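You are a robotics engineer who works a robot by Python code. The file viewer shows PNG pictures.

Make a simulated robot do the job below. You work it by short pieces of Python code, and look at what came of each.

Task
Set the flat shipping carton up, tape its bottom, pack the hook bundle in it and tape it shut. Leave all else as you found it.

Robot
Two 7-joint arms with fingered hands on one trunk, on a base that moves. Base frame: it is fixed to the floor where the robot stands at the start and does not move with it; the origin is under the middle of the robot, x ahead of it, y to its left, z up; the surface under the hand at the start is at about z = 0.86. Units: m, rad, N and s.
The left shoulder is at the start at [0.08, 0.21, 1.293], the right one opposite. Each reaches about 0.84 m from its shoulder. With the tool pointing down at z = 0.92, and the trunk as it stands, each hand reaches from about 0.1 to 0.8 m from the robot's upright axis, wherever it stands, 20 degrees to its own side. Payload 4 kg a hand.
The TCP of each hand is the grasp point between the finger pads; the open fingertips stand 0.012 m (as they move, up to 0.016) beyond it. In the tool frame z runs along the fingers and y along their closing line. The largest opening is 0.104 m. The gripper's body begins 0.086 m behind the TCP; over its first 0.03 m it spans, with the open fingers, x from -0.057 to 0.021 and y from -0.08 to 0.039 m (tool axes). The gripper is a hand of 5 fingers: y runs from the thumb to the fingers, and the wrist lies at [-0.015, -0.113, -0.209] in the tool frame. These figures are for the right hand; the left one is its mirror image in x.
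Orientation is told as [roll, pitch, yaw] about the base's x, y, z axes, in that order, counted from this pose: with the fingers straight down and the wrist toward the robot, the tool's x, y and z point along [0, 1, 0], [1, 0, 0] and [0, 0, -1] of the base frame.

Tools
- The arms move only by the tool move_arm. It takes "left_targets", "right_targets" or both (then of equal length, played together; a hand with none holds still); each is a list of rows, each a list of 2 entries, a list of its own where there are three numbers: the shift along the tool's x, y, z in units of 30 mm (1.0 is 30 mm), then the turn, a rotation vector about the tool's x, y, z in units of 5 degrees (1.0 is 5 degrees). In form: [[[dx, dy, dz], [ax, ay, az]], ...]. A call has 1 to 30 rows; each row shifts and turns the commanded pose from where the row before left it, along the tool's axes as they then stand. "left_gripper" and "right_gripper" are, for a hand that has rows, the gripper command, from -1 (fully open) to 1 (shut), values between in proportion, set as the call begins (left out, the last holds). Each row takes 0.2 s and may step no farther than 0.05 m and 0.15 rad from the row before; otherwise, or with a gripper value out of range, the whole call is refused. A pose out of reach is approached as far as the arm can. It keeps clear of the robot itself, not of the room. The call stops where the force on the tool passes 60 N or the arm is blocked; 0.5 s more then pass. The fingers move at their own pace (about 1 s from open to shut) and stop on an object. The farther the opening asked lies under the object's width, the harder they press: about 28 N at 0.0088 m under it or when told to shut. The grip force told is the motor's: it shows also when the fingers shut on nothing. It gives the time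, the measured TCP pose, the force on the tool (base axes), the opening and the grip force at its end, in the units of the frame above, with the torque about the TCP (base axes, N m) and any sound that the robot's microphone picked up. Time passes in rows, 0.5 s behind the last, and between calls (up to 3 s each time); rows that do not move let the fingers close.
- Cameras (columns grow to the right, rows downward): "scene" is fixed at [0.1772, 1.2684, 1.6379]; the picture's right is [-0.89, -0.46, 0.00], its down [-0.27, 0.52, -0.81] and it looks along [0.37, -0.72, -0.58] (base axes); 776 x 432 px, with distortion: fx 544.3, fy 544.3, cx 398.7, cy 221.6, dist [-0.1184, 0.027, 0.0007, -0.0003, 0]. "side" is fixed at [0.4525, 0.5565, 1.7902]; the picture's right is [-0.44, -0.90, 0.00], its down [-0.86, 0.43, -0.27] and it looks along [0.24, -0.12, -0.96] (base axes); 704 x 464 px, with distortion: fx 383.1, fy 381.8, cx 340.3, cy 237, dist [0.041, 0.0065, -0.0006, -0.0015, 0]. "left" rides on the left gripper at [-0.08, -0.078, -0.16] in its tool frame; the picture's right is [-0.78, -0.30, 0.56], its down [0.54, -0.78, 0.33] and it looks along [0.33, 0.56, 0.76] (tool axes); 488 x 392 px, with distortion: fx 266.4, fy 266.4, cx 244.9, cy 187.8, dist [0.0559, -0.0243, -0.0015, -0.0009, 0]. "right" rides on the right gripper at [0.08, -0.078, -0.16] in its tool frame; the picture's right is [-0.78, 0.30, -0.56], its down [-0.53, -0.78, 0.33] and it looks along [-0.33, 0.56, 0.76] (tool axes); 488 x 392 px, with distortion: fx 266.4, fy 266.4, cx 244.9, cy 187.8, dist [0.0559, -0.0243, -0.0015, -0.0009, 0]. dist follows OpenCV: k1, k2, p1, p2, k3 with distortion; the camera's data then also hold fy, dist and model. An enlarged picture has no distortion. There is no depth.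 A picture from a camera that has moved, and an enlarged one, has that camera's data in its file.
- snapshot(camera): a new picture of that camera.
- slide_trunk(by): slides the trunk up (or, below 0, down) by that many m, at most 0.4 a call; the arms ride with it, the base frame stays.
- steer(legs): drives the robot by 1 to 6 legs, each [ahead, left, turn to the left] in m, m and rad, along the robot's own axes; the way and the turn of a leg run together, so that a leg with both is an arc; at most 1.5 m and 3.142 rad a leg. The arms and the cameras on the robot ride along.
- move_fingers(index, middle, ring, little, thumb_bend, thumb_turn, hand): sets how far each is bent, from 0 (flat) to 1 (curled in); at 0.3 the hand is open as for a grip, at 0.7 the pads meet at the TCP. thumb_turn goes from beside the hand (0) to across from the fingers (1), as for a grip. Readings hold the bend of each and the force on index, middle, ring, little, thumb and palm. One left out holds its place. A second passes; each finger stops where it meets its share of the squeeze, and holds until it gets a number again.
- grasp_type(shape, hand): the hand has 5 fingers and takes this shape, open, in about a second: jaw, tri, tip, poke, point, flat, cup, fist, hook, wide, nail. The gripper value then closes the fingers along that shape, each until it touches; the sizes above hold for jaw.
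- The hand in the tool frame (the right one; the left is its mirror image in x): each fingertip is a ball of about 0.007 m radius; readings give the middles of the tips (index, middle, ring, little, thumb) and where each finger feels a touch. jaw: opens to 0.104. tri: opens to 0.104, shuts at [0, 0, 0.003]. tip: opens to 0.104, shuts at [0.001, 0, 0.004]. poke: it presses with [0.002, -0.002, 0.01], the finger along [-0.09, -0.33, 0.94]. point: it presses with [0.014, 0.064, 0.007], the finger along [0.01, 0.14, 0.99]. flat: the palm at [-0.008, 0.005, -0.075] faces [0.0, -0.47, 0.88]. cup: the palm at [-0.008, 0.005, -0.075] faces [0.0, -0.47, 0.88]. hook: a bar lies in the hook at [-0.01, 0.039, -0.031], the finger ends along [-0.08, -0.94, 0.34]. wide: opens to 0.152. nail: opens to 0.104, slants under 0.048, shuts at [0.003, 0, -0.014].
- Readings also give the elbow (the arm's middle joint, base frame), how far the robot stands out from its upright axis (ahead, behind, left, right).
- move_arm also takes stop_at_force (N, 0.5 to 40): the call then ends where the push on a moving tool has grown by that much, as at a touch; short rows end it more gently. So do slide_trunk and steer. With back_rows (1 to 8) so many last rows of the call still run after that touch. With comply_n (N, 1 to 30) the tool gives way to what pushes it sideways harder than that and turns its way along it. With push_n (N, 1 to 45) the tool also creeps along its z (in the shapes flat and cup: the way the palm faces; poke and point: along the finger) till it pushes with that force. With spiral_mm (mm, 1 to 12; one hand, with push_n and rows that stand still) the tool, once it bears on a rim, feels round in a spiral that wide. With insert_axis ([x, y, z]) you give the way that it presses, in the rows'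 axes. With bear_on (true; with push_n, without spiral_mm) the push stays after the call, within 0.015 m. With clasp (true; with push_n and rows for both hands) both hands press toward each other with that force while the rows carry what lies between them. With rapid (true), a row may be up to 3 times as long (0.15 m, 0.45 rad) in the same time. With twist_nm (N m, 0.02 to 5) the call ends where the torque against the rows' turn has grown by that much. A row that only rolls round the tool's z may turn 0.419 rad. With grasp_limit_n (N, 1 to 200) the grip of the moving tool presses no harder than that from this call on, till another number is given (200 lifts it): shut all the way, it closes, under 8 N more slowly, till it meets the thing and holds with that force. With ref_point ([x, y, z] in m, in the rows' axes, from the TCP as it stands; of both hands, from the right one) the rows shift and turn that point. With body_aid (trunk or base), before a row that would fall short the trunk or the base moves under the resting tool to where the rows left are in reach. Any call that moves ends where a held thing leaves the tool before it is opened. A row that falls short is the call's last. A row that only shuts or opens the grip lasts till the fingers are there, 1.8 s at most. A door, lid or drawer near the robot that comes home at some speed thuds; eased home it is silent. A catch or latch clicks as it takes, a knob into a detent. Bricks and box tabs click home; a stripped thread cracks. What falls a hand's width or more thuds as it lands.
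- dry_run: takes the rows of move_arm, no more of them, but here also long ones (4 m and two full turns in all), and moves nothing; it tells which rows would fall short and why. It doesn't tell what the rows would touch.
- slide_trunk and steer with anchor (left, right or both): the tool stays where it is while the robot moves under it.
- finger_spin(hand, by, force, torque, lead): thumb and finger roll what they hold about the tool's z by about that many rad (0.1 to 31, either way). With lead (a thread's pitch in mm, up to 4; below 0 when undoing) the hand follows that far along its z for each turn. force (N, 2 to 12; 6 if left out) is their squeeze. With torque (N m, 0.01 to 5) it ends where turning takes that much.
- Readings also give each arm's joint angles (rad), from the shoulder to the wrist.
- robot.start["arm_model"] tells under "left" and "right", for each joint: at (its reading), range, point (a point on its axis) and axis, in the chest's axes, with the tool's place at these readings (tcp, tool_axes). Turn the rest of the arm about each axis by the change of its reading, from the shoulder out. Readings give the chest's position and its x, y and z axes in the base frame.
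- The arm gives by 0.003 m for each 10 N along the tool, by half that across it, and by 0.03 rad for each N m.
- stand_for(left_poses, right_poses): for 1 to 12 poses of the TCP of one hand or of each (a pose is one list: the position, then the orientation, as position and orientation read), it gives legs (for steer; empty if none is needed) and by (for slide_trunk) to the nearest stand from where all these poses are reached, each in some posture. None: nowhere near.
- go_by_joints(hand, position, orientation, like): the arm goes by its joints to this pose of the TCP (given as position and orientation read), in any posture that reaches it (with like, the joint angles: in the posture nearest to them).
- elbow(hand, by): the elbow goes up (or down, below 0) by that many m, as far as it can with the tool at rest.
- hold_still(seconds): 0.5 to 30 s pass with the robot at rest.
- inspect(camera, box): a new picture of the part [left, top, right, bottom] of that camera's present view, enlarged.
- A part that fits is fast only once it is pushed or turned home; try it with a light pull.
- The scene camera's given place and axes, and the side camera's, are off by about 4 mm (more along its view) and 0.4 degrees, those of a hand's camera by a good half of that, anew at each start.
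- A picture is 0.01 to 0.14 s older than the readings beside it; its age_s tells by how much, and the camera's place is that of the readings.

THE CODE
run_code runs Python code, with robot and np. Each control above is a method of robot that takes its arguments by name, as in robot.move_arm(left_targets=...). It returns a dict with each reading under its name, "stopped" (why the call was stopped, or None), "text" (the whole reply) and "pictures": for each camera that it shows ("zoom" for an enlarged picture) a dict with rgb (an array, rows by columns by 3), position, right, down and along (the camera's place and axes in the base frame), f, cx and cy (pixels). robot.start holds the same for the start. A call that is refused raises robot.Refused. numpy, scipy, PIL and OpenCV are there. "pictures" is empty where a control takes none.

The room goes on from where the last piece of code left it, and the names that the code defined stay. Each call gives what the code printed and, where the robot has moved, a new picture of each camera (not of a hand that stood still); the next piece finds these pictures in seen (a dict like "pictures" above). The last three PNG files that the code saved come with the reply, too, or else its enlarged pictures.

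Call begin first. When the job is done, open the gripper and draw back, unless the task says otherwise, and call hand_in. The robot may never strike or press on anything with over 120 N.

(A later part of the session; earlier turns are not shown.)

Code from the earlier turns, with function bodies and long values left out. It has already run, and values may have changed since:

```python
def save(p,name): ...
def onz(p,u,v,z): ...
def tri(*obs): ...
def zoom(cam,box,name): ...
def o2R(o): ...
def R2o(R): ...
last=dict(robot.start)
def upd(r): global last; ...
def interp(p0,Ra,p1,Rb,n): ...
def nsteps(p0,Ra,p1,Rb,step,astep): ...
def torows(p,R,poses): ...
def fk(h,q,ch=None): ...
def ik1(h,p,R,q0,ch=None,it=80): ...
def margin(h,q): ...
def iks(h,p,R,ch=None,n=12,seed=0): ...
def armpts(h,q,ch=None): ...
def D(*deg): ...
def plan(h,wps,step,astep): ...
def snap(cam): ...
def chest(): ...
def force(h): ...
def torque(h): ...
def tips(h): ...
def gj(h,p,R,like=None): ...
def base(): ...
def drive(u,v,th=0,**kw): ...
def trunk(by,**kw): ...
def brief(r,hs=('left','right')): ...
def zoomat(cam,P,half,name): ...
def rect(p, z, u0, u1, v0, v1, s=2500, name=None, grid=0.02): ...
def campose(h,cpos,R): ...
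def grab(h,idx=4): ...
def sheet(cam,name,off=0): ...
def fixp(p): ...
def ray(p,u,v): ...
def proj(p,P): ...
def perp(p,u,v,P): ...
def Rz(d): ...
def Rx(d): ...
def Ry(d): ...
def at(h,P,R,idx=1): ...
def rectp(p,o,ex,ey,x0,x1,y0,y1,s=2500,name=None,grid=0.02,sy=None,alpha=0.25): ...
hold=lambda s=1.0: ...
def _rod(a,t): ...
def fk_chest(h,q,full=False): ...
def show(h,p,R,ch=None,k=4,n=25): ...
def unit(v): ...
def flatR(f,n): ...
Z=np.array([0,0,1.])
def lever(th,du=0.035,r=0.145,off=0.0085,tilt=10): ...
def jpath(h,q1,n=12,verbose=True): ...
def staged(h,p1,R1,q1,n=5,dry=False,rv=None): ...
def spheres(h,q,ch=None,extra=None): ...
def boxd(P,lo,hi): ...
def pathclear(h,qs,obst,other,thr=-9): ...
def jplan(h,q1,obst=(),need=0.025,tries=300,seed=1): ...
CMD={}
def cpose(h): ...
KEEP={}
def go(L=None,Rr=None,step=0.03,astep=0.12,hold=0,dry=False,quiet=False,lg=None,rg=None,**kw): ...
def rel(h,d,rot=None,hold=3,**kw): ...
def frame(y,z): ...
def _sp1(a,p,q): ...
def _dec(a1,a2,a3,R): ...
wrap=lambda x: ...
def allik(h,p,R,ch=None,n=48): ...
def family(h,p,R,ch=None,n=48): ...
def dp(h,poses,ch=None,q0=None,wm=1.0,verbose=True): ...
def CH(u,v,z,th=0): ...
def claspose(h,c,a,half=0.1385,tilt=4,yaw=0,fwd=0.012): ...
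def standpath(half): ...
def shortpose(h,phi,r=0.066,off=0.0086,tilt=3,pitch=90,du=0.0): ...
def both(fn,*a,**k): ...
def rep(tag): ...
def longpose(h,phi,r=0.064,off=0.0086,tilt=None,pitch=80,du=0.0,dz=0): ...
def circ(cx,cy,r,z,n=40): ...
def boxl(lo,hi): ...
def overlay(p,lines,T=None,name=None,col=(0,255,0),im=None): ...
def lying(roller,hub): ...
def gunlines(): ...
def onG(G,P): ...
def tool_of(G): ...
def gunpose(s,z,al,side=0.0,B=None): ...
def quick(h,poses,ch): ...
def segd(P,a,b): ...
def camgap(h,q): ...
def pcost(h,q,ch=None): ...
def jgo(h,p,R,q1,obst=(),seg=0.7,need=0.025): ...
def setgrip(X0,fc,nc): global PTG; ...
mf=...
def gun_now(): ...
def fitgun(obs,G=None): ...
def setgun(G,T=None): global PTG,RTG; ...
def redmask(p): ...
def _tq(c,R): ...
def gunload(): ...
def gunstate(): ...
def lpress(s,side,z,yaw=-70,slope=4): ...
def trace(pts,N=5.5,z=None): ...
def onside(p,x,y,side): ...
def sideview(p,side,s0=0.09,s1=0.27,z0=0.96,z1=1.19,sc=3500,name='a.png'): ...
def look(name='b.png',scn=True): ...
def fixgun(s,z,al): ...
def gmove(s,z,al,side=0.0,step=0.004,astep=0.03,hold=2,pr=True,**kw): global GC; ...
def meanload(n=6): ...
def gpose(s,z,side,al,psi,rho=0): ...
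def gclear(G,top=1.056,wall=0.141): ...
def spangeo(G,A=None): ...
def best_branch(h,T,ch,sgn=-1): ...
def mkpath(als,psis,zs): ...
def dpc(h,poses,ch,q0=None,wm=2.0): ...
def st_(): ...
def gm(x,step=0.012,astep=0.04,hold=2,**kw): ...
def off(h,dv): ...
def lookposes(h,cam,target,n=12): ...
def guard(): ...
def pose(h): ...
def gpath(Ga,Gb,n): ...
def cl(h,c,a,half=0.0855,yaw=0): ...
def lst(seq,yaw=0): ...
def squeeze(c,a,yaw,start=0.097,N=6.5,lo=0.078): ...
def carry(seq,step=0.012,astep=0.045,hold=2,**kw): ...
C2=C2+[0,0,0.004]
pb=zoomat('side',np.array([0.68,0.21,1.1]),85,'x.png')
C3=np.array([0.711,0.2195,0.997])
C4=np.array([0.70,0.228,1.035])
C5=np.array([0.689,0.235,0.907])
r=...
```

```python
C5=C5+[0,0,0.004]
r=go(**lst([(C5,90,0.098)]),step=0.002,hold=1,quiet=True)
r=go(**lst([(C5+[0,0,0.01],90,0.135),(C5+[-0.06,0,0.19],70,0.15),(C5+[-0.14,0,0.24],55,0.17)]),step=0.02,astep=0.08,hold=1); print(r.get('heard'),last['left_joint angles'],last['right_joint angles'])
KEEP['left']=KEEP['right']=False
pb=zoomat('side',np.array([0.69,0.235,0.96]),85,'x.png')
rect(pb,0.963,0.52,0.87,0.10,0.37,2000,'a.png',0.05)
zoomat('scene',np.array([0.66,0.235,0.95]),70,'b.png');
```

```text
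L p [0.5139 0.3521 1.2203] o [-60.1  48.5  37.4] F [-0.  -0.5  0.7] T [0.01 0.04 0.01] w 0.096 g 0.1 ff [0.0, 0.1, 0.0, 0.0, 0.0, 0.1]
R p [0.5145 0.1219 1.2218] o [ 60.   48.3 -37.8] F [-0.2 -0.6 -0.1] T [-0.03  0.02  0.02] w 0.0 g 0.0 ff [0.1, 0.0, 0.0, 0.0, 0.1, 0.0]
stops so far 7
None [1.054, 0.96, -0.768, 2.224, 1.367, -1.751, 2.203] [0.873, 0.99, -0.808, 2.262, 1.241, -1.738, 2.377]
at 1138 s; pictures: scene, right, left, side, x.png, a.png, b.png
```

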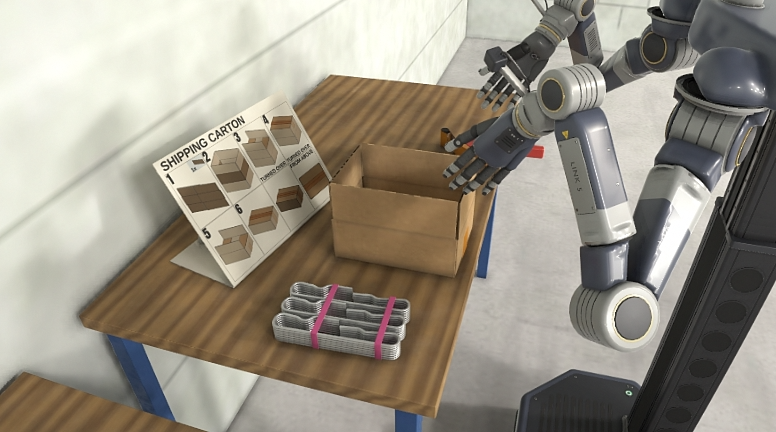

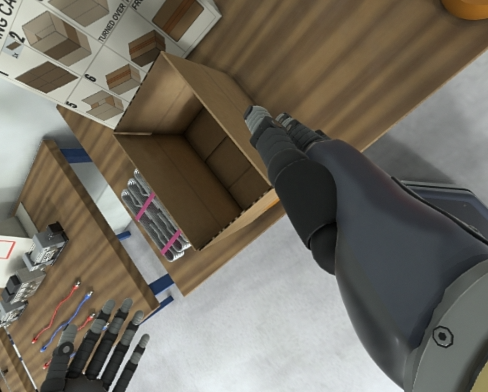

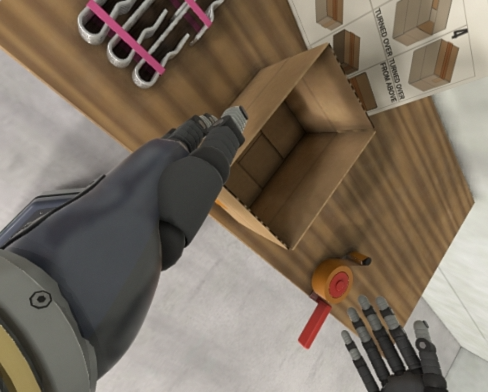

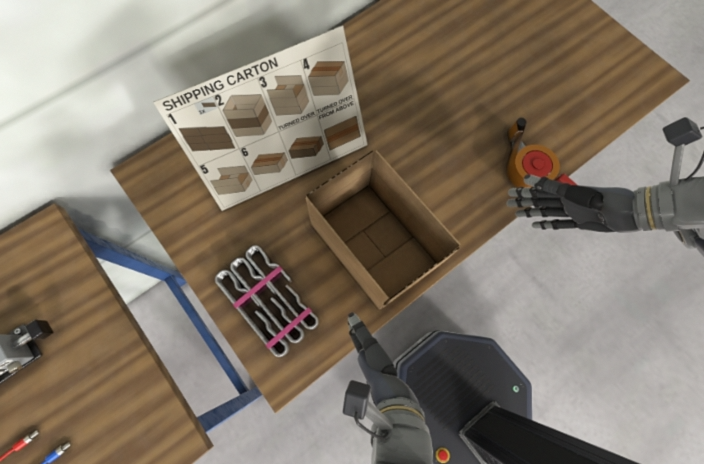

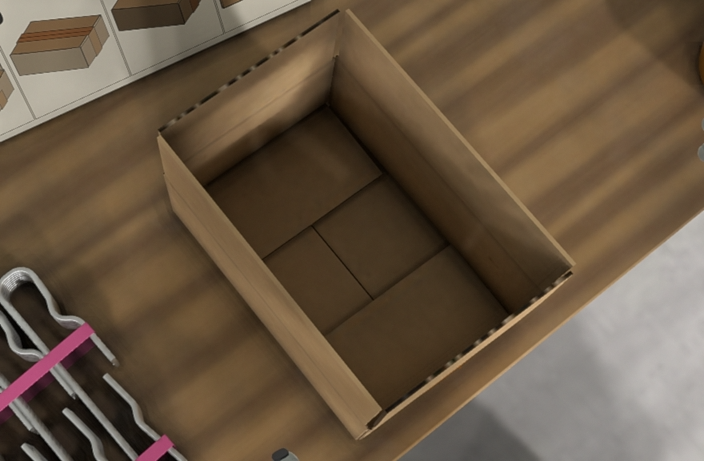

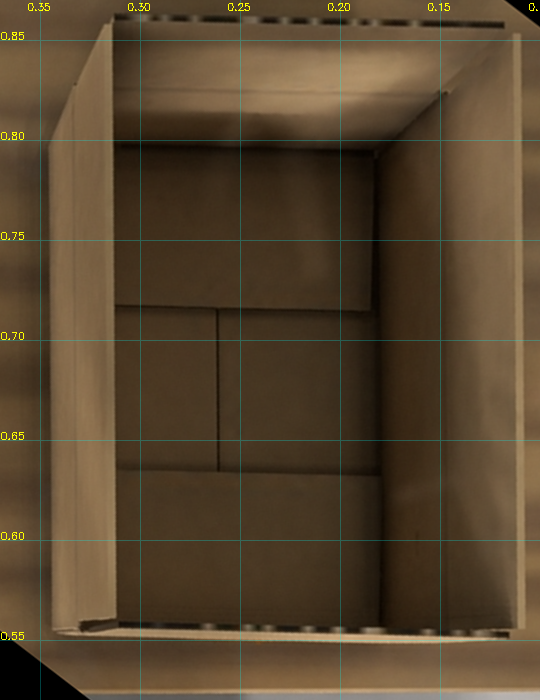

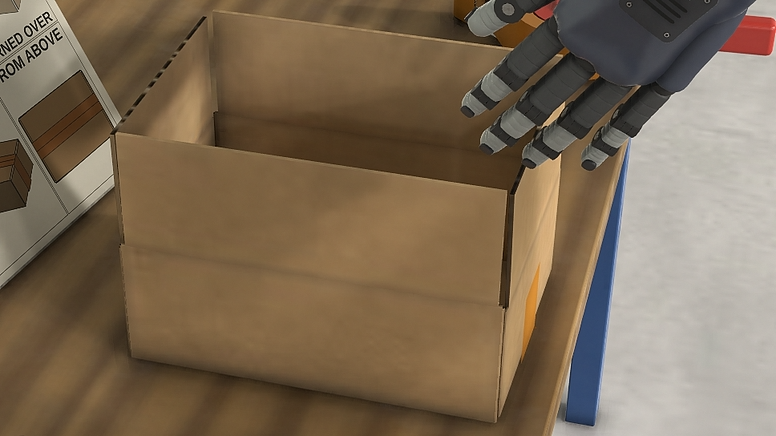

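```python
BU=dict(c=np.array([0.7325,0.5234,0.]),yaw=3.7)
def onB(x,y,z): return BU['c']+Rz(BU['yaw'])@np.array([x,y,0])+Z*z
RB=D(0,0,-90+BU['yaw'])
PK=[(onB(0,0,1.0),RB),(onB(0,0,0.89),RB),(onB(0,0,1.115),RB),(np.array([0.689,0.235,1.115]),D(0,0,-90)),(np.array([0.689,0.235,0.895]),D(0,0,-90))]
rs_=[]
for u_ in (0.1,0.17,0.23):
  for v_ in (0.21,0.3,0.4):
    for z_ in (1.31,1.38,1.45):
        rs_.append((round(quick('left',PK,CH(u_,v_,z_)),2),u_,v_,z_))
rs_.sort(); print(*rs_[:8],sep='\n')
dp('left',PK,CH(*rs_[0][1:]));
```

```text
(np.float64(2.51), 0.23, 0.3, 1.31)
(np.float64(2.74), 0.23, 0.3, 1.38)
(np.float64(2.78), 0.17, 0.3, 1.31)
(np.float64(3.06), 0.23, 0.21, 1.31)
(np.float64(3.34), 0.23, 0.21, 1.38)
(np.float64(3.47), 0.23, 0.4, 1.31)
(np.float64(3.54), 0.17, 0.21, 1.31)
(np.float64(3.96), 0.23, 0.3, 1.45)
left total 3.52
   [ 0.89  1.07 -1.23  1.25  1.6  -1.5  -1.25] m 0.51 elbow [0.46 0.72 1.16]
   [ 0.86  0.94 -1.35  1.05  1.57 -1.32 -1.47] m 0.69 elbow [0.45 0.7  1.13]
   [ 0.88  1.31 -1.16  1.31  1.79 -1.61 -1.09] m 0.40 elbow [0.48 0.74 1.22]
   [ 0.28  1.33 -1.23  1.42  1.58 -1.29 -0.51] m 0.71 elbow [0.58 0.61 1.23]
   [ 0.28  0.93 -1.44  1.18  1.41 -0.96 -0.84] m 1.05 elbow [0.53 0.59 1.13]
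at 1138 s; pictures: none, as the robot has not moved
```

```python
CMD.clear()
go(Rr=off('right',[-0.02,-0.20,0.0]),step=0.03,quiet=True)
trunk(1.34-chest()[0][2]); drive(0.19,0.30,0)
CART=[((0.54,0.13,0.85),(0.84,0.34,1.07)),((0.39,-0.29,0.85),(0.73,-0.13,0.93)),((0.58,0.44,0.85),(0.87,0.6,0.92))]
T_=(onB(-0.03,0.02,1.12),RB); fam=[q for q in family('left',*T_) if q[5]<0]
print(fam[0].round(2)); ok=jgo('left',*T_,fam[0],CART)
r=upd(robot.grasp_type(shape='point',hand='left')); print(last['left_fingertips'])
```

```text
chest [0.105  0.2112 1.3394] None
base [ 0.1867  0.3036 -0.006 ] None
[ 0.92  1.35 -1.28  1.24  1.87 -1.53 -1.19]
jgo halted None 0.670252023639317 [ 1.03  1.05 -0.87  2.03  1.47 -1.7   1.53] [1.326, 1.67, -1.381, 2.033, 1.941, -1.031, 1.442]
[[-0.0141, 0.0645, -0.0008], [0.0093, -0.007, -0.055], [0.026, -0.0099, -0.0585], [0.038, -0.0107, -0.0632], [-0.0186, 0.0332, -0.0259]]
at 1146 s; pictures: scene, right, left, side
```

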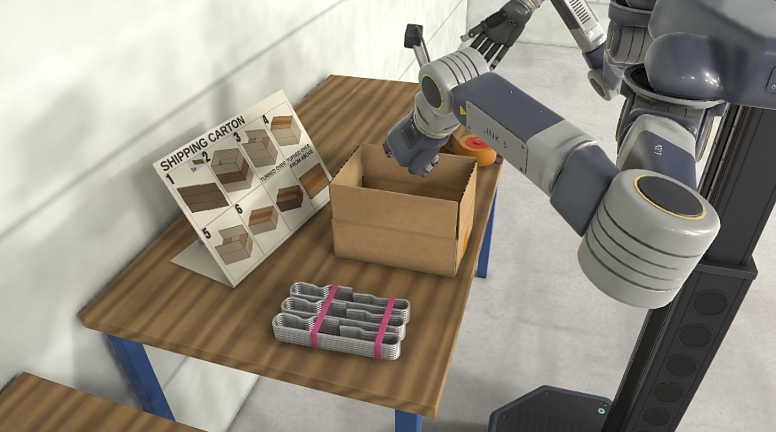

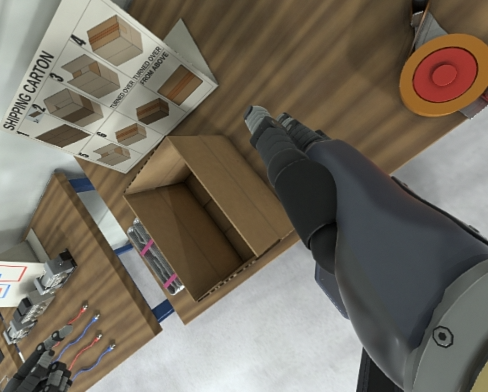

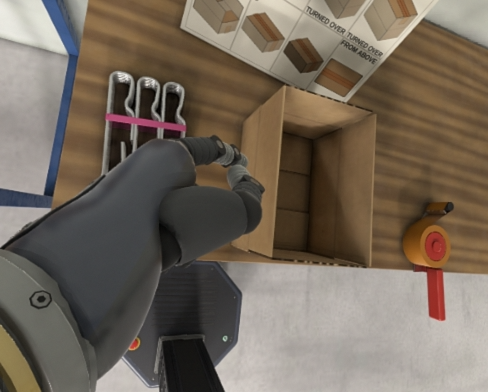

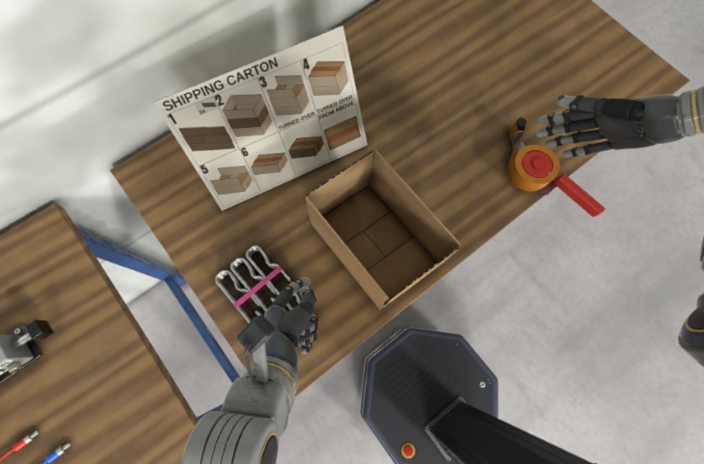

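```python
ok=jgo('left',*T_,fam[0],CART)
if not ok: ok=jgo('left',*T_,fam[0],CART)
print(pose('left')[0],last['left_joint angles'])
```

```text
L p [0.7016 0.5409 1.1194] o [  0.   -0.2 -86.3] F [0.5 0.5 0.2] T [-0.02  0.05 -0.02] w 0.096 g 0.0 ff [0.0, 0.0, 0.0, 0.1, 0.0, 0.1]
  q [0.929, 1.361, -1.286, 1.258, 1.885, -1.529, -1.183] elbow [0.43 0.76 1.27]
[0.7016 0.5409 1.1194] [0.929, 1.361, -1.286, 1.258, 1.885, -1.529, -1.183]
at 1152 s; pictures: scene, left, side
```

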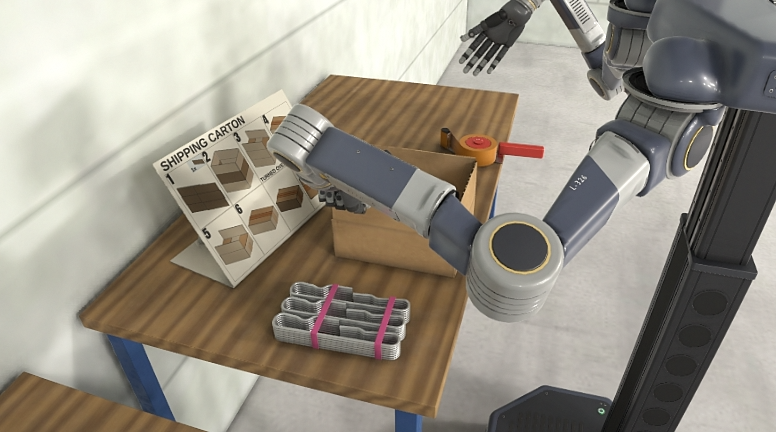

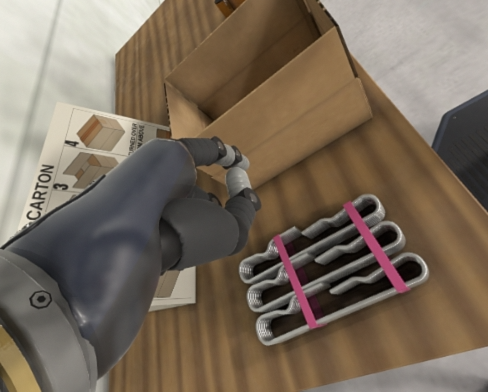

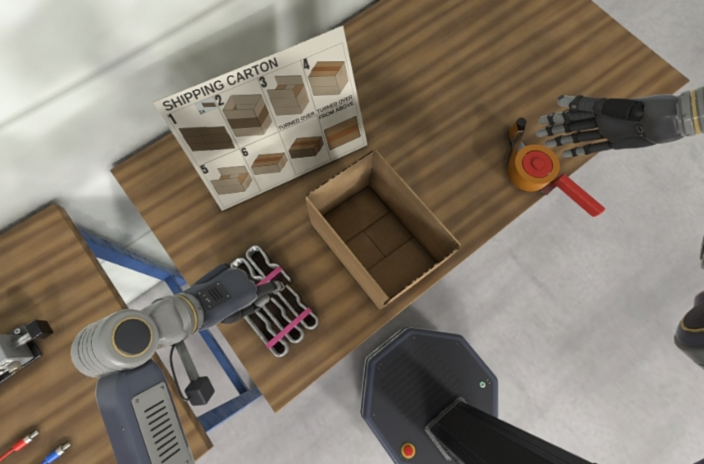

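```python
def probe(x,y,z0=0.92,z1=0.888):
    CMD.clear()
    go(L=at('left',onB(x,y,z0),RB,0),step=0.02,quiet=True)
    r=go(L=at('left',onB(x,y,z1),RB,0),step=0.002,stop_at_force=2,quiet=True)
    tp=tips('left')[0]; print((x,y),'tip',np.round(tp,4),'surface z %.4f'%(tp[2]-0.007),force('left').round(1),last['left_finger forces'],last.get('left_touch'),'|',r['stopped'])
    return r
r=probe(0.012,0.0)
zoomat('scene',onB(0,0,0.9),50,'a.png');
```

```text
(0.012, 0.0) tip [0.7443 0.5248 0.8883] surface z 0.8813 [ 0.   0.2 -0.3] [0.0, 0.1, 0.1, 0.0, 0.0, 0.0] [[-0.0109, 0.0919, -0.0172], [0.011, 0.1012, -0.0126], None, None, None] | None
at 1158 s; pictures: scene, left, side, a.png
```

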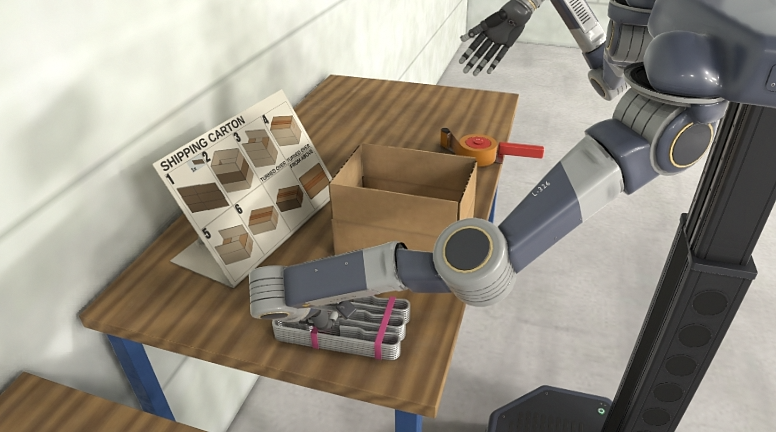

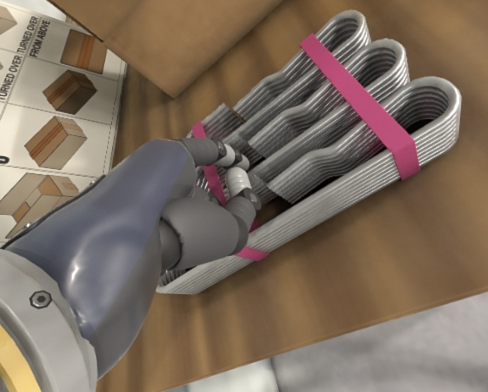

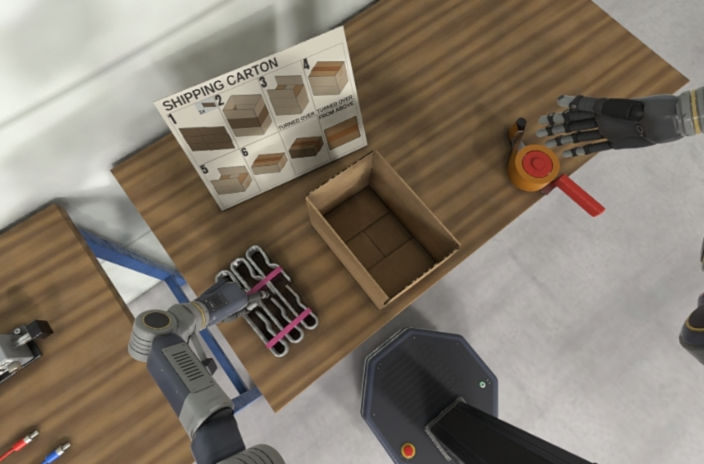

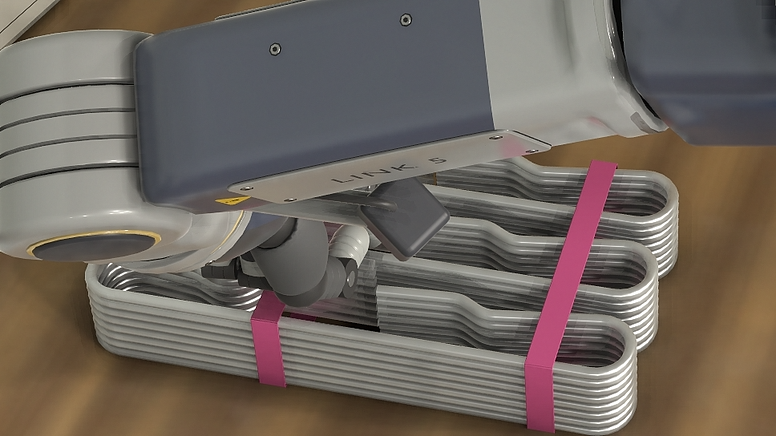

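```python
def up(z=0.925):
    CMD.clear(); tp=tips('left')[0]; go(L=off('left',[0,0,z-tp[2]]),step=0.01,quiet=True)
up(); probe(0.012,0.0235,0.92,0.895)
up(); probe(0.010,0.046)
up(); probe(-0.02,-0.039)
up(); probe(-0.045,-0.039)
up(0.96)
```

```text
(0.012, 0.0235) tip [0.7429 0.5467 0.905 ] surface z 0.8980 [0.3 0.4 1.9] [2.0, 0.0, 0.1, 0.0, 0.1, 0.0] [[-0.0138, 0.0628, 0.0049], None, None, None, None] | stopped in row 11 (left hand): the force on the tool changed by as much as was asked; the commanded pose now lies on the row's line, as far along as the tool got
(0.01, 0.046) tip [0.7399 0.5702 0.8858] surface z 0.8788 [-0.3  0.1 -0.2] [0.1, 0.0, 0.0, 0.0, 0.1, 0.0] [[-0.0138, 0.0628, 0.0049], None, None, None, None] | None
(-0.02, -0.039) tip [0.7172 0.4829 0.8875] surface z 0.8805 [0.3 0.1 0.4] [0.0, 0.0, 0.0, 0.0, 0.1, 0.0] [[-0.0138, 0.0628, 0.0049], None, None, None, None] | None
(-0.045, -0.039) tip [0.6891 0.4817 0.8888] surface z 0.8818 [ 0.4 -0.5  0.2] [0.1, 0.1, 0.0, 0.0, 0.1, 0.1] [[-0.0138, 0.0628, 0.0049], None, None, None, None] | None
at 1183 s; pictures: scene, left, side
```

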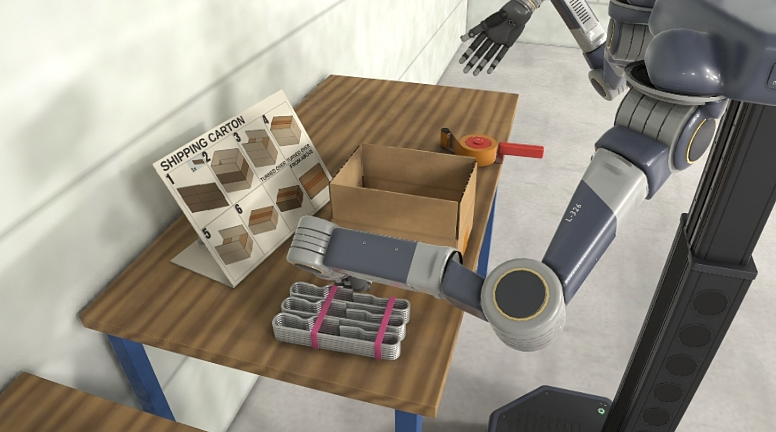

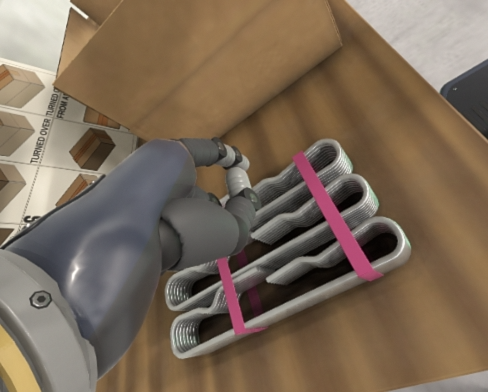

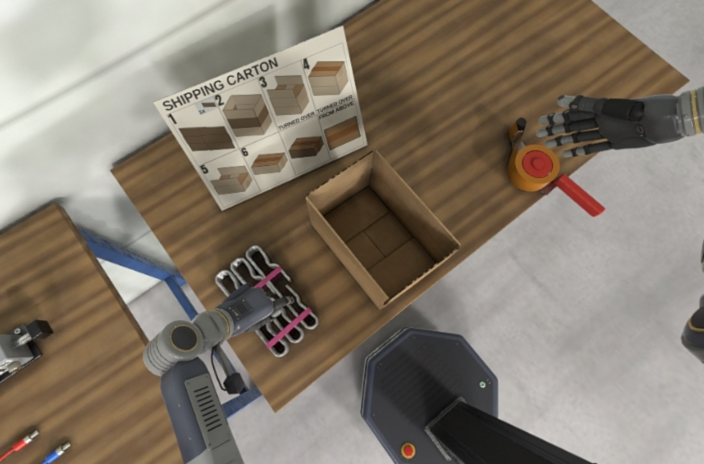

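```python
up(0.99)
r=upd(robot.grasp_type(shape='jaw',hand='left'))
r=go(L=off('left',[0,0,0]),lg=-0.36,hold=5)
print(last['left_bend'],last['left_fingertips'])
mf('left',little=0.0); print(last['left_fingertips'])
TPs=np.array(last['left_fingertips'])
for sk in (8,11,14):
    Rg=D(0,0,-90+BU['yaw']-sk)
    Tg=at('left',onB(0.0085,0.045,0.884),Rg,4)
    tb=(Rz(-BU['yaw'])@((Tg[0]+TPs@Rg.T)-BU['c']).T).T; print(sk,tb.round(4).tolist())
```

```text
L p [0.6973 0.5447 0.9874] o [  0.   -0.2 -86.2] F [ 0.2  0.1 -0.4] T [-0.    0.03  0.  ] w 0.0715 g 0.1 ff [0.0, 0.0, 0.0, 0.0, 0.1, 0.1]
stops so far 7
[0.43, 0.43, 0.42, 0.43, 0.42, 0.99] [[-0.0057, 0.0436, 0.0043], [0.0099, 0.0431, 0.0036], [0.0272, 0.0434, 0.0002], [0.0427, 0.0446, -0.0133], [0.0, -0.0438, 0.0024]]
[0.43, 0.43, 0.42, 0.16, 0.42, 0.99] [0.0, 0.1, 0.1, 0.0, 0.1, 0.0] [-0.   0.9 -0.4] [0.04 0.02 0.03] None
[[-0.0057, 0.0436, 0.0043], [0.0099, 0.0431, 0.0036], [0.0272, 0.0434, 0.0002], [0.049, 0.066, -0.0247], [0.0, -0.0438, 0.0024]]
8 [[-0.0093, -0.0408, 0.8821], [0.0062, -0.0424, 0.8828], [0.0233, -0.0451, 0.8862], [0.0417, -0.0706, 0.9111], [0.0085, 0.045, 0.884]]
11 [[-0.0138, -0.0397, 0.8821], [0.0016, -0.0422, 0.8828], [0.0186, -0.0458, 0.8862], [0.0356, -0.0721, 0.9111], [0.0085, 0.045, 0.884]]
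14 [[-0.0182, -0.0384, 0.8821], [-0.0029, -0.0417, 0.8828], [0.0138, -0.0462, 0.8862], [0.0295, -0.0734, 0.9111], [0.0085, 0.045, 0.884]]
at 1189 s; pictures: scene, left, side
```

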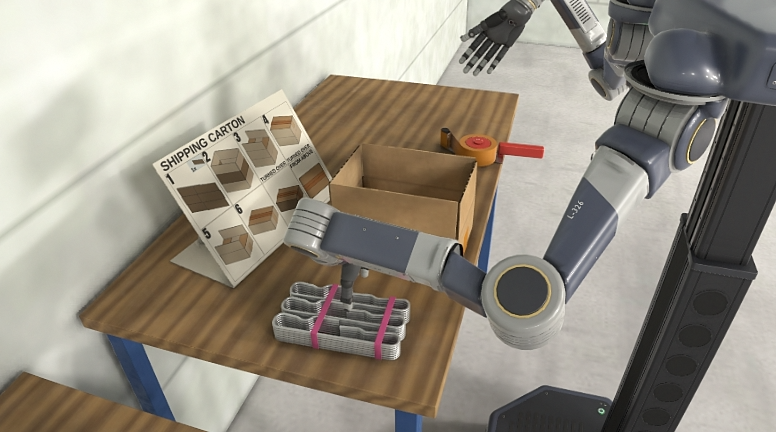

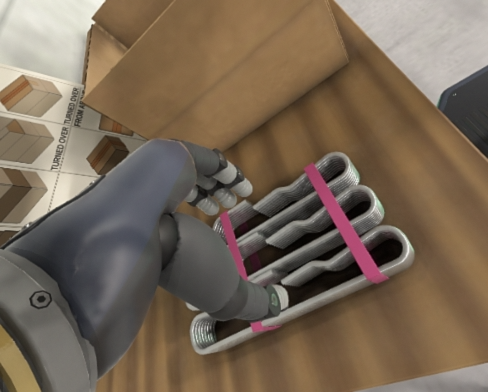

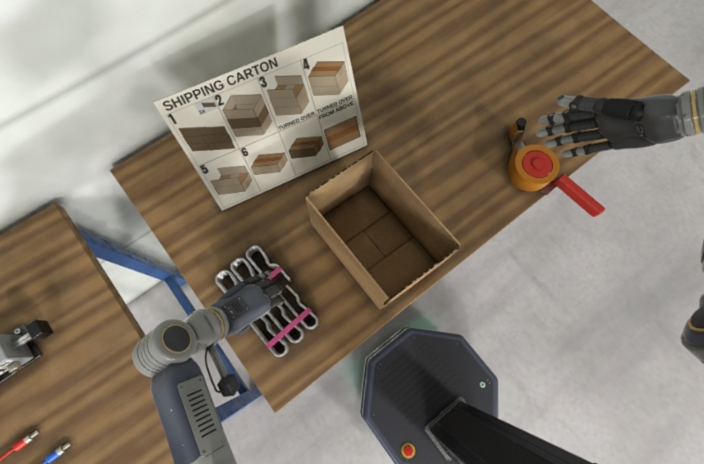

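```python
Rg=D(0,0,-90+BU['yaw']-13)
def gB(z): return at('left',onB(0.0105,0.0465,z),Rg,4)
CMD.clear()
go(L=gB(0.915),step=0.012,hold=2)
def tb(): return (Rz(-BU['yaw'])@(np.array(tips('left'))-BU['c']).T).T.round(4)
print(tb())
r=go(L=gB(0.881),step=0.002,stop_at_force=3); print(r['stopped']); print(tb())
z0=robot.inspect(camera='left',box=[150,110,370,286]); save(z0['pictures']['zoom'],'b.png')
```

```text
L p [0.7334 0.5279 0.9173] o [  0.    0.  -99.3] F [-0.1  0.8  0. ] T [ 0.    0.01 -0.01] w 0.0718 g 0.0 ff [0.1, 0.0, 0.0, 0.1, 0.0, 0.1]
stops so far 7
[[-0.0141 -0.0367  0.913 ]
 [ 0.0012 -0.0397  0.9137]
 [ 0.018  -0.0439  0.9171]
 [ 0.0363 -0.0828  0.9539]
 [ 0.0111  0.0472  0.9149]]
STOPPED: stopped in row 12 (left hand): the force on the tool changed by as much as was asked; the commanded pose now lies on the row's line, as far along as the tool got
L p [0.7333 0.5284 0.8983] o [  0.1   0.  -99.3] F [1.1 1.3 1.3] T [-0.06  0.    0.12] w 0.0718 g 1.0 ff [0.1, 2.0, 0.0, 0.1, 0.0, 0.0]
stops so far 7
stopped in row 12 (left hand): the force on the tool changed by as much as was asked; the commanded pose now lies on the row's line, as far along as the tool got
[[-0.0142 -0.0363  0.894 ]
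 [ 0.0025 -0.0376  0.8945]
 [ 0.0179 -0.0435  0.8981]
 [ 0.0362 -0.0824  0.935 ]
 [ 0.011   0.0476  0.8959]]
at 1194 s; pictures: scene, left, side, b.png
```

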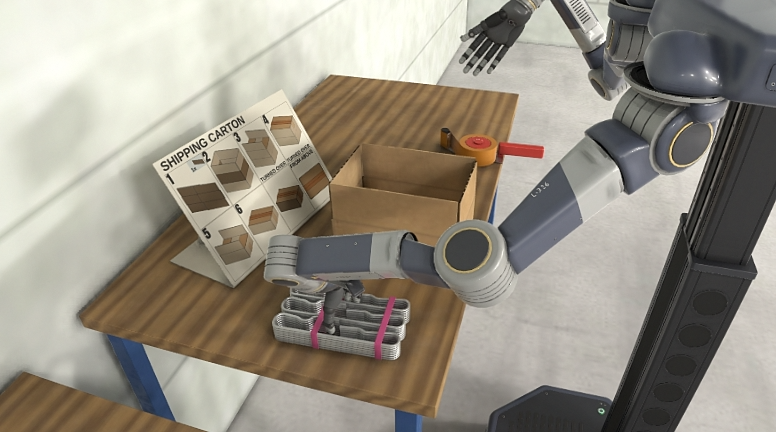

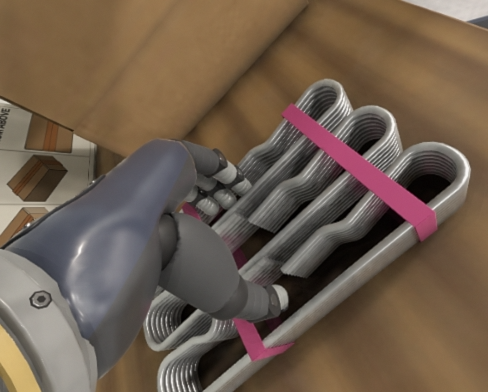

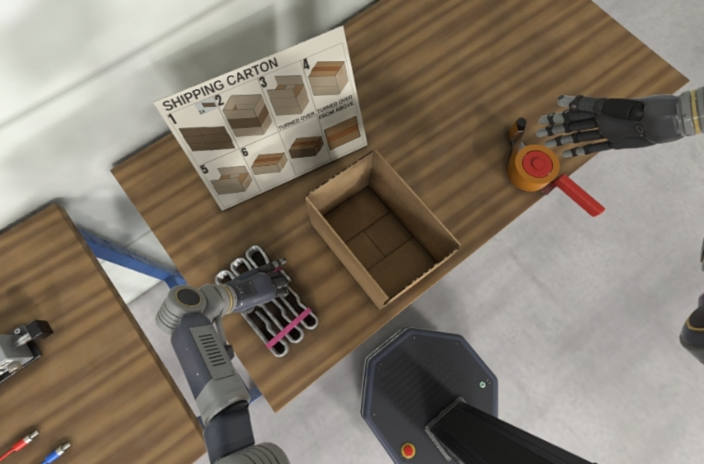

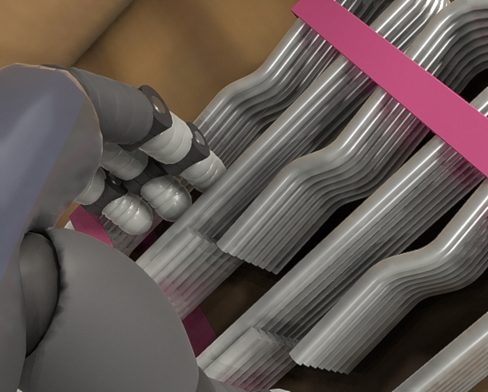

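```python
def gB(z,dx=0.003,dy=0.0): return (onB(0.0105+dx,0.0465+dy,z)-Rg@TPs[4],Rg)
CMD.clear()
go(L=gB(0.900),step=0.003,hold=1,quiet=True)
mf('left',index=0.435,middle=0.455,ring=0.475); print(tb())
r=go(L=gB(0.880),step=0.002,stop_at_force=4); print(tb()); print(last['left_touch'])
z0=robot.inspect(camera='left',box=[150,110,370,286]); save(z0['pictures']['zoom'],'b.png')
```

```text
[0.43, 0.45, 0.47, 0.0, 0.42, 0.99] [0.0, 0.1, 0.0, 0.1, 0.1, 0.0] [0.1 1.1 0.8] [ 0.01 -0.01  0.03] None
[[-0.0116 -0.0371  0.898 ]
 [ 0.005  -0.0371  0.898 ]
 [ 0.0207 -0.0385  0.9022]
 [ 0.0388 -0.0833  0.9388]
 [ 0.0137  0.0468  0.8999]]
L p [0.7365 0.5269 0.8819] o [ -0.1  -0.1 -99.1] F [ 2.5  0.5 -0.2] T [0.02 0.07 0.1 ] w 0.0718 g 0.9 ff [0.1, 2.2, 0.0, 0.0, 0.0, 0.1]
stops so far 7
[[-0.011  -0.038   0.8776]
 [ 0.0068 -0.0361  0.8803]
 [ 0.0213 -0.0393  0.8819]
 [ 0.0397 -0.0839  0.9185]
 [ 0.0139  0.046   0.8795]]
[None, [0.0048, 0.0555, -0.0171], None, None, None]
at 1199 s; pictures: scene, left, side, b.png
```

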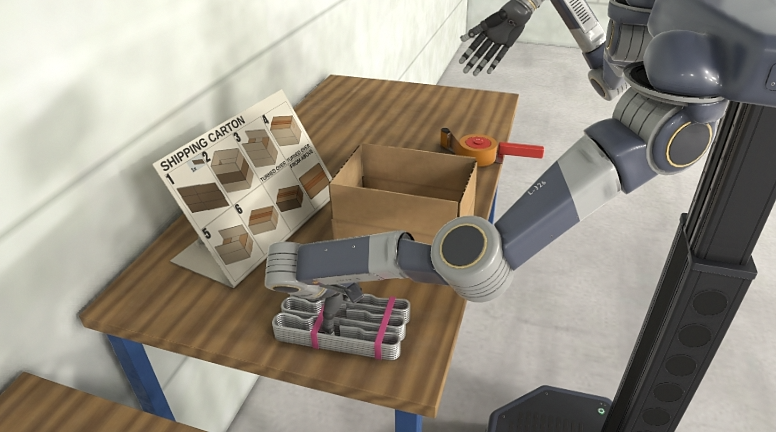

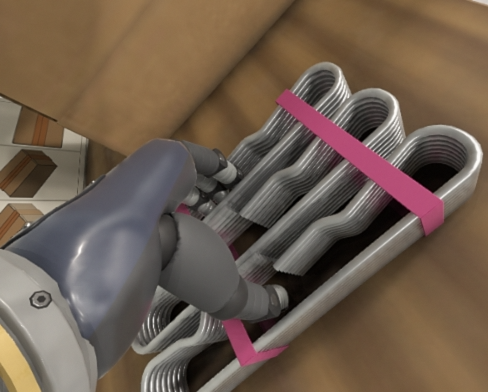

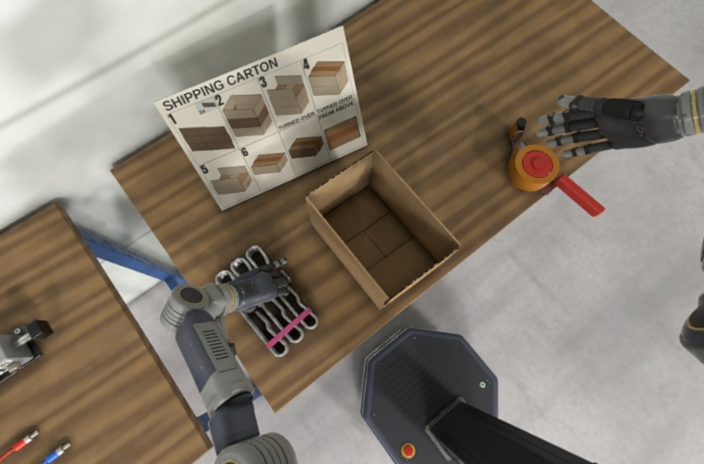

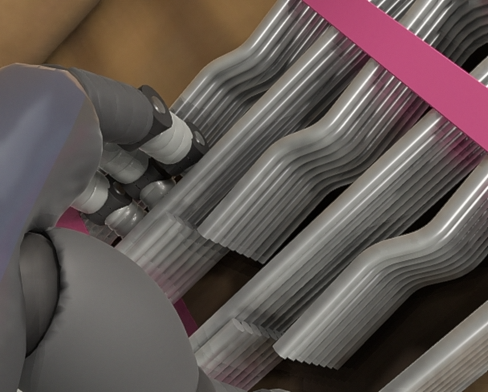

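```python
mf('left',index=0.75,middle=0.75,ring=0.75,thumb_bend=0.75); print(tb(),last['left_touch'],last['left_grasp_force'])
KEEP['left']=True
r=go(L=off('left',[0,0,0.008]),step=0.002,hold=3); 
r=go(L=off('left',[0,0,0.014]),step=0.002,hold=5); print(last['left_mean force'],tb(),r['stopped'],r.get('heard'))
zoomat('scene',onB(0,0,0.9),55,'a.png');
```

```text
[0.46, 0.47, 0.54, 0.0, 0.37, 0.99] [9.0, 1.9, 17.0, 0.0, 19.5, 0.1] [-2.2 -0.9  2.2] [ 0.26 -0.04 -0.44] None
[[-0.0097 -0.0305  0.8768]
 [ 0.0077 -0.0333  0.8748]
 [ 0.0277 -0.0312  0.8808]
 [ 0.0373 -0.0845  0.918 ]
 [ 0.0084  0.0328  0.8767]] [[-0.0058, 0.0332, 0.005], [0.006, 0.0506, -0.017], [0.0316, 0.0244, 0.0013], None, [0.0001, -0.025, 0.0064]] 23.6
L p [0.7358 0.5284 0.8847] o [ -0.3   0.5 -99.6] F [  0.7   0.9 -13.2] T [ 0.18  0.04 -0.23] w 0.0523 g 23.4 ff [9.0, 3.8, 15.4, 0.0, 18.7, 0.0]
stops so far 7
L p [0.7351 0.5283 0.9057] o [ -0.1  -0.2 -99.4] F [-1.4  1.5 -7.4] T [-0.1   0.06 -0.07] w 0.0519 g 20.5 ff [8.5, 2.6, 10.6, 0.0, 19.2, 0.0]
stops so far 7
[-1.53, 0.85, -9.62] [[-0.0102 -0.0312  0.9009]
 [ 0.0075 -0.0313  0.898 ]
 [ 0.0298 -0.0247  0.9058]
 [ 0.0379 -0.0825  0.9426]
 [ 0.0048  0.0338  0.8998]] None None
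at 1204 s; pictures: scene, left, side, a.png
```

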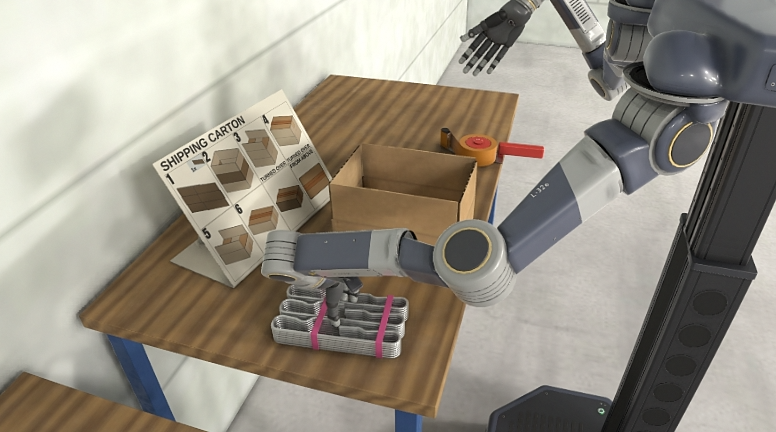

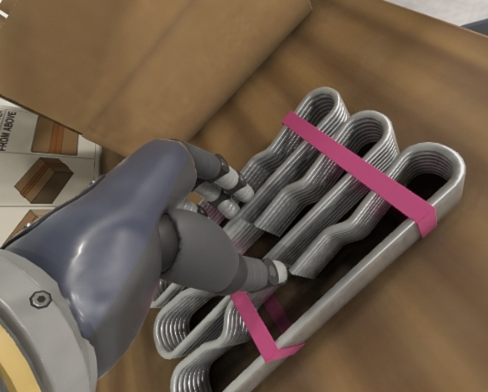

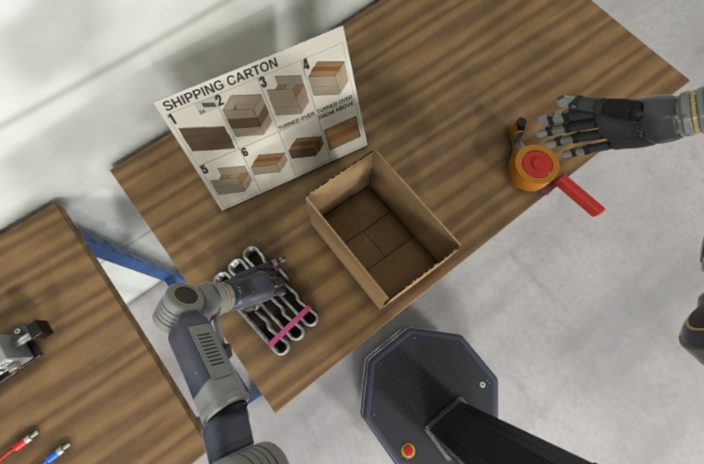

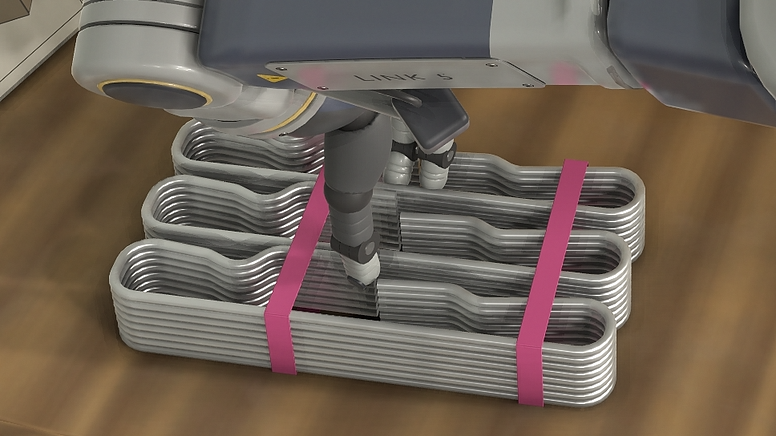

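```python
for i_ in range(6):
    r=go(L=off('left',[0,0,-0.002]),step=0.002,hold=3,quiet=True); print(last['left_mean force'],tb()[[0,4],2],r.get('heard'))
    if last['left_mean force'][2]>0: break
mf('left',index=0.44,middle=0.45,ring=0.46,thumb_bend=0.36); print(tb())
KEEP['left']=False; CMD.clear()
go(L=off('left',[0,0,0.03]),step=0.003,stop_at_force=5)
go(L=off('left',[-0.12,0.03,0.10]),step=0.02,quiet=True)
pu=zoomat('side',np.array([0.73,0.52,0.89]),62,'x.png')
rect(pu,0.898,0.58,0.88,0.42,0.62,2600,'b.png',0.05);
```

```text
[-2.13, 1.22, -3.03] [0.9006 0.8996] None
[-3.13, 2.11, 1.46] [0.9005 0.8993] None
[0.44, 0.44, 0.46, 0.0, 0.35, 0.98] [0.0, 3.5, 0.0, 0.0, 0.1, 0.0] [3.1 0.5 1.1] [-0.08  0.01  0.17] None
[[-0.0102 -0.0347  0.8957]
 [ 0.0067 -0.0379  0.896 ]
 [ 0.0229 -0.0405  0.9001]
 [ 0.0391 -0.0834  0.9366]
 [ 0.0157  0.0536  0.8971]]
L p [0.7361 0.5275 0.9295] o [  0.   -0.1 -99.2] F [ 0.8 -0.2 -0.8] T [-0.03  0.02  0.  ] w 0.0771 g 0.1 ff [0.0, 0.1, 0.0, 0.0, 0.0, 0.0]
stops so far 7
at 1213 s; pictures: scene, left, side, x.png, b.png
```

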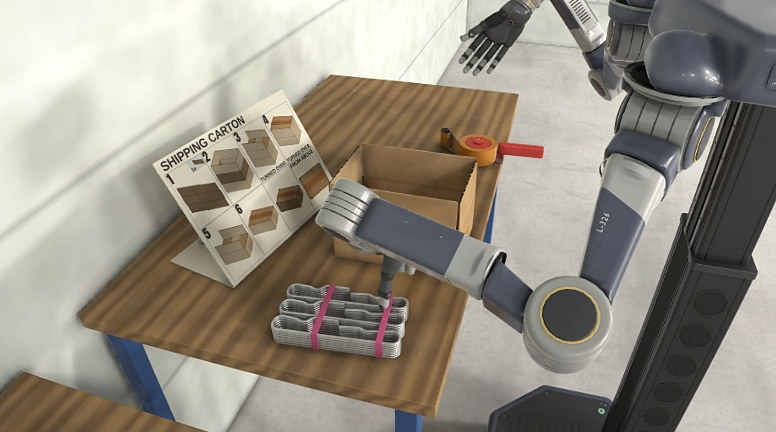

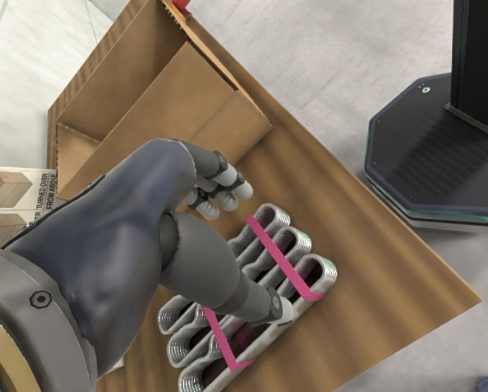

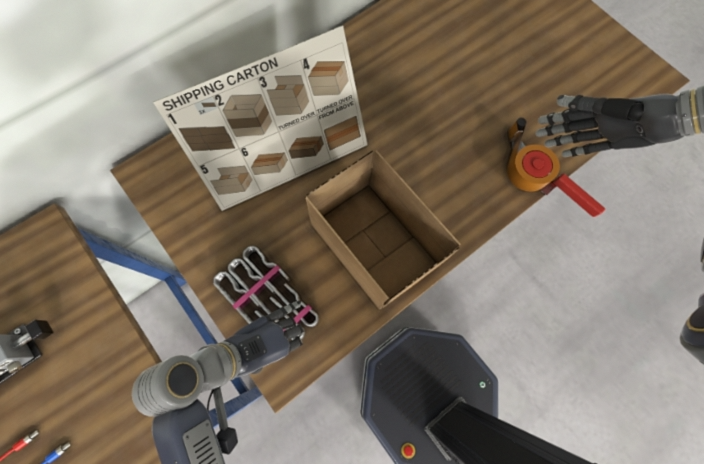

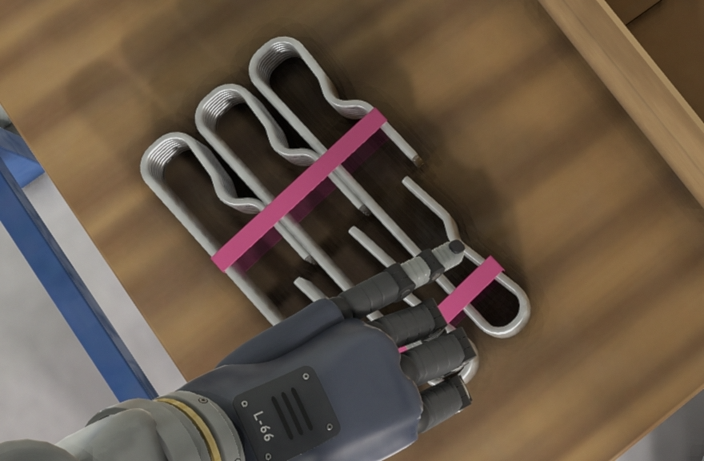

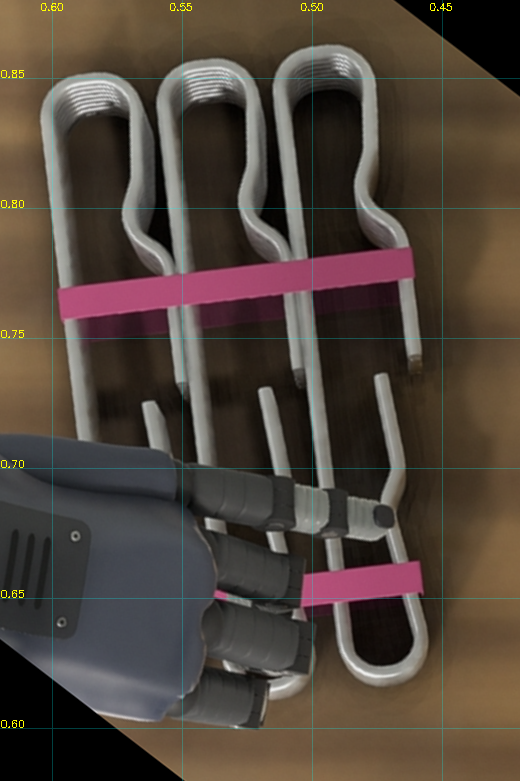

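```python
BU=dict(c=np.array([0.7349,0.5243,0.]),yaw=6.7); RB=D(0,0,-90+BU['yaw'])
CMD.clear()
r=go(L=off('left',[0,0,0]),lg=1,hold=6); print('old limit',last['left_grasp_force'],last['left_finger forces'])
r=go(L=off('left',[0,0,0]),lg=1,hold=6,grasp_limit_n=200); print('no limit',last['left_grasp_force'],last['left_finger forces'])
r=upd(robot.grasp_type(shape='point',hand='left'))
go(L=at('left',onB(0.036,0.0,0.95),RB,0),step=0.02,quiet=True)
probe(0.036,0.0,0.92,0.89); up(0.97)
```

```text
L p [0.6142 0.5575 1.0297] o [  0.   -0.1 -99.2] F [-0.4  1.  -0.8] T [ 0.02 -0.01  0.  ] w 0.0 g 27.9 ff [0.1, 0.0, 0.0, 0.1, 0.1, 0.0]
stops so far 7
old limit 27.9 [0.1, 0.0, 0.0, 0.1, 0.1, 0.0]
L p [0.6142 0.5575 1.0297] o [  0.   -0.1 -99.2] F [-0.6 -0.2 -0.1] T [ 0.04 -0.01  0.  ] w 0.0 g 27.8 ff [0.1, 0.0, 0.0, 0.0, 0.1, 0.1]
stops so far 7
no limit 27.8 [0.1, 0.0, 0.0, 0.0, 0.1, 0.1]
(0.036, 0.0) tip [0.7694 0.5306 0.9071] surface z 0.9001 [-0.5  0.7  1.2] [1.9, 0.1, 0.0, 0.0, 0.0, 0.0] [[-0.0137, 0.0621, 0.0062], None, None, None, None] | stopped in row 9 (left hand): the force on the tool changed by as much as was asked; the commanded pose now lies on the row's line, as far along as the tool got
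at 1227 s; pictures: scene, left, side
```

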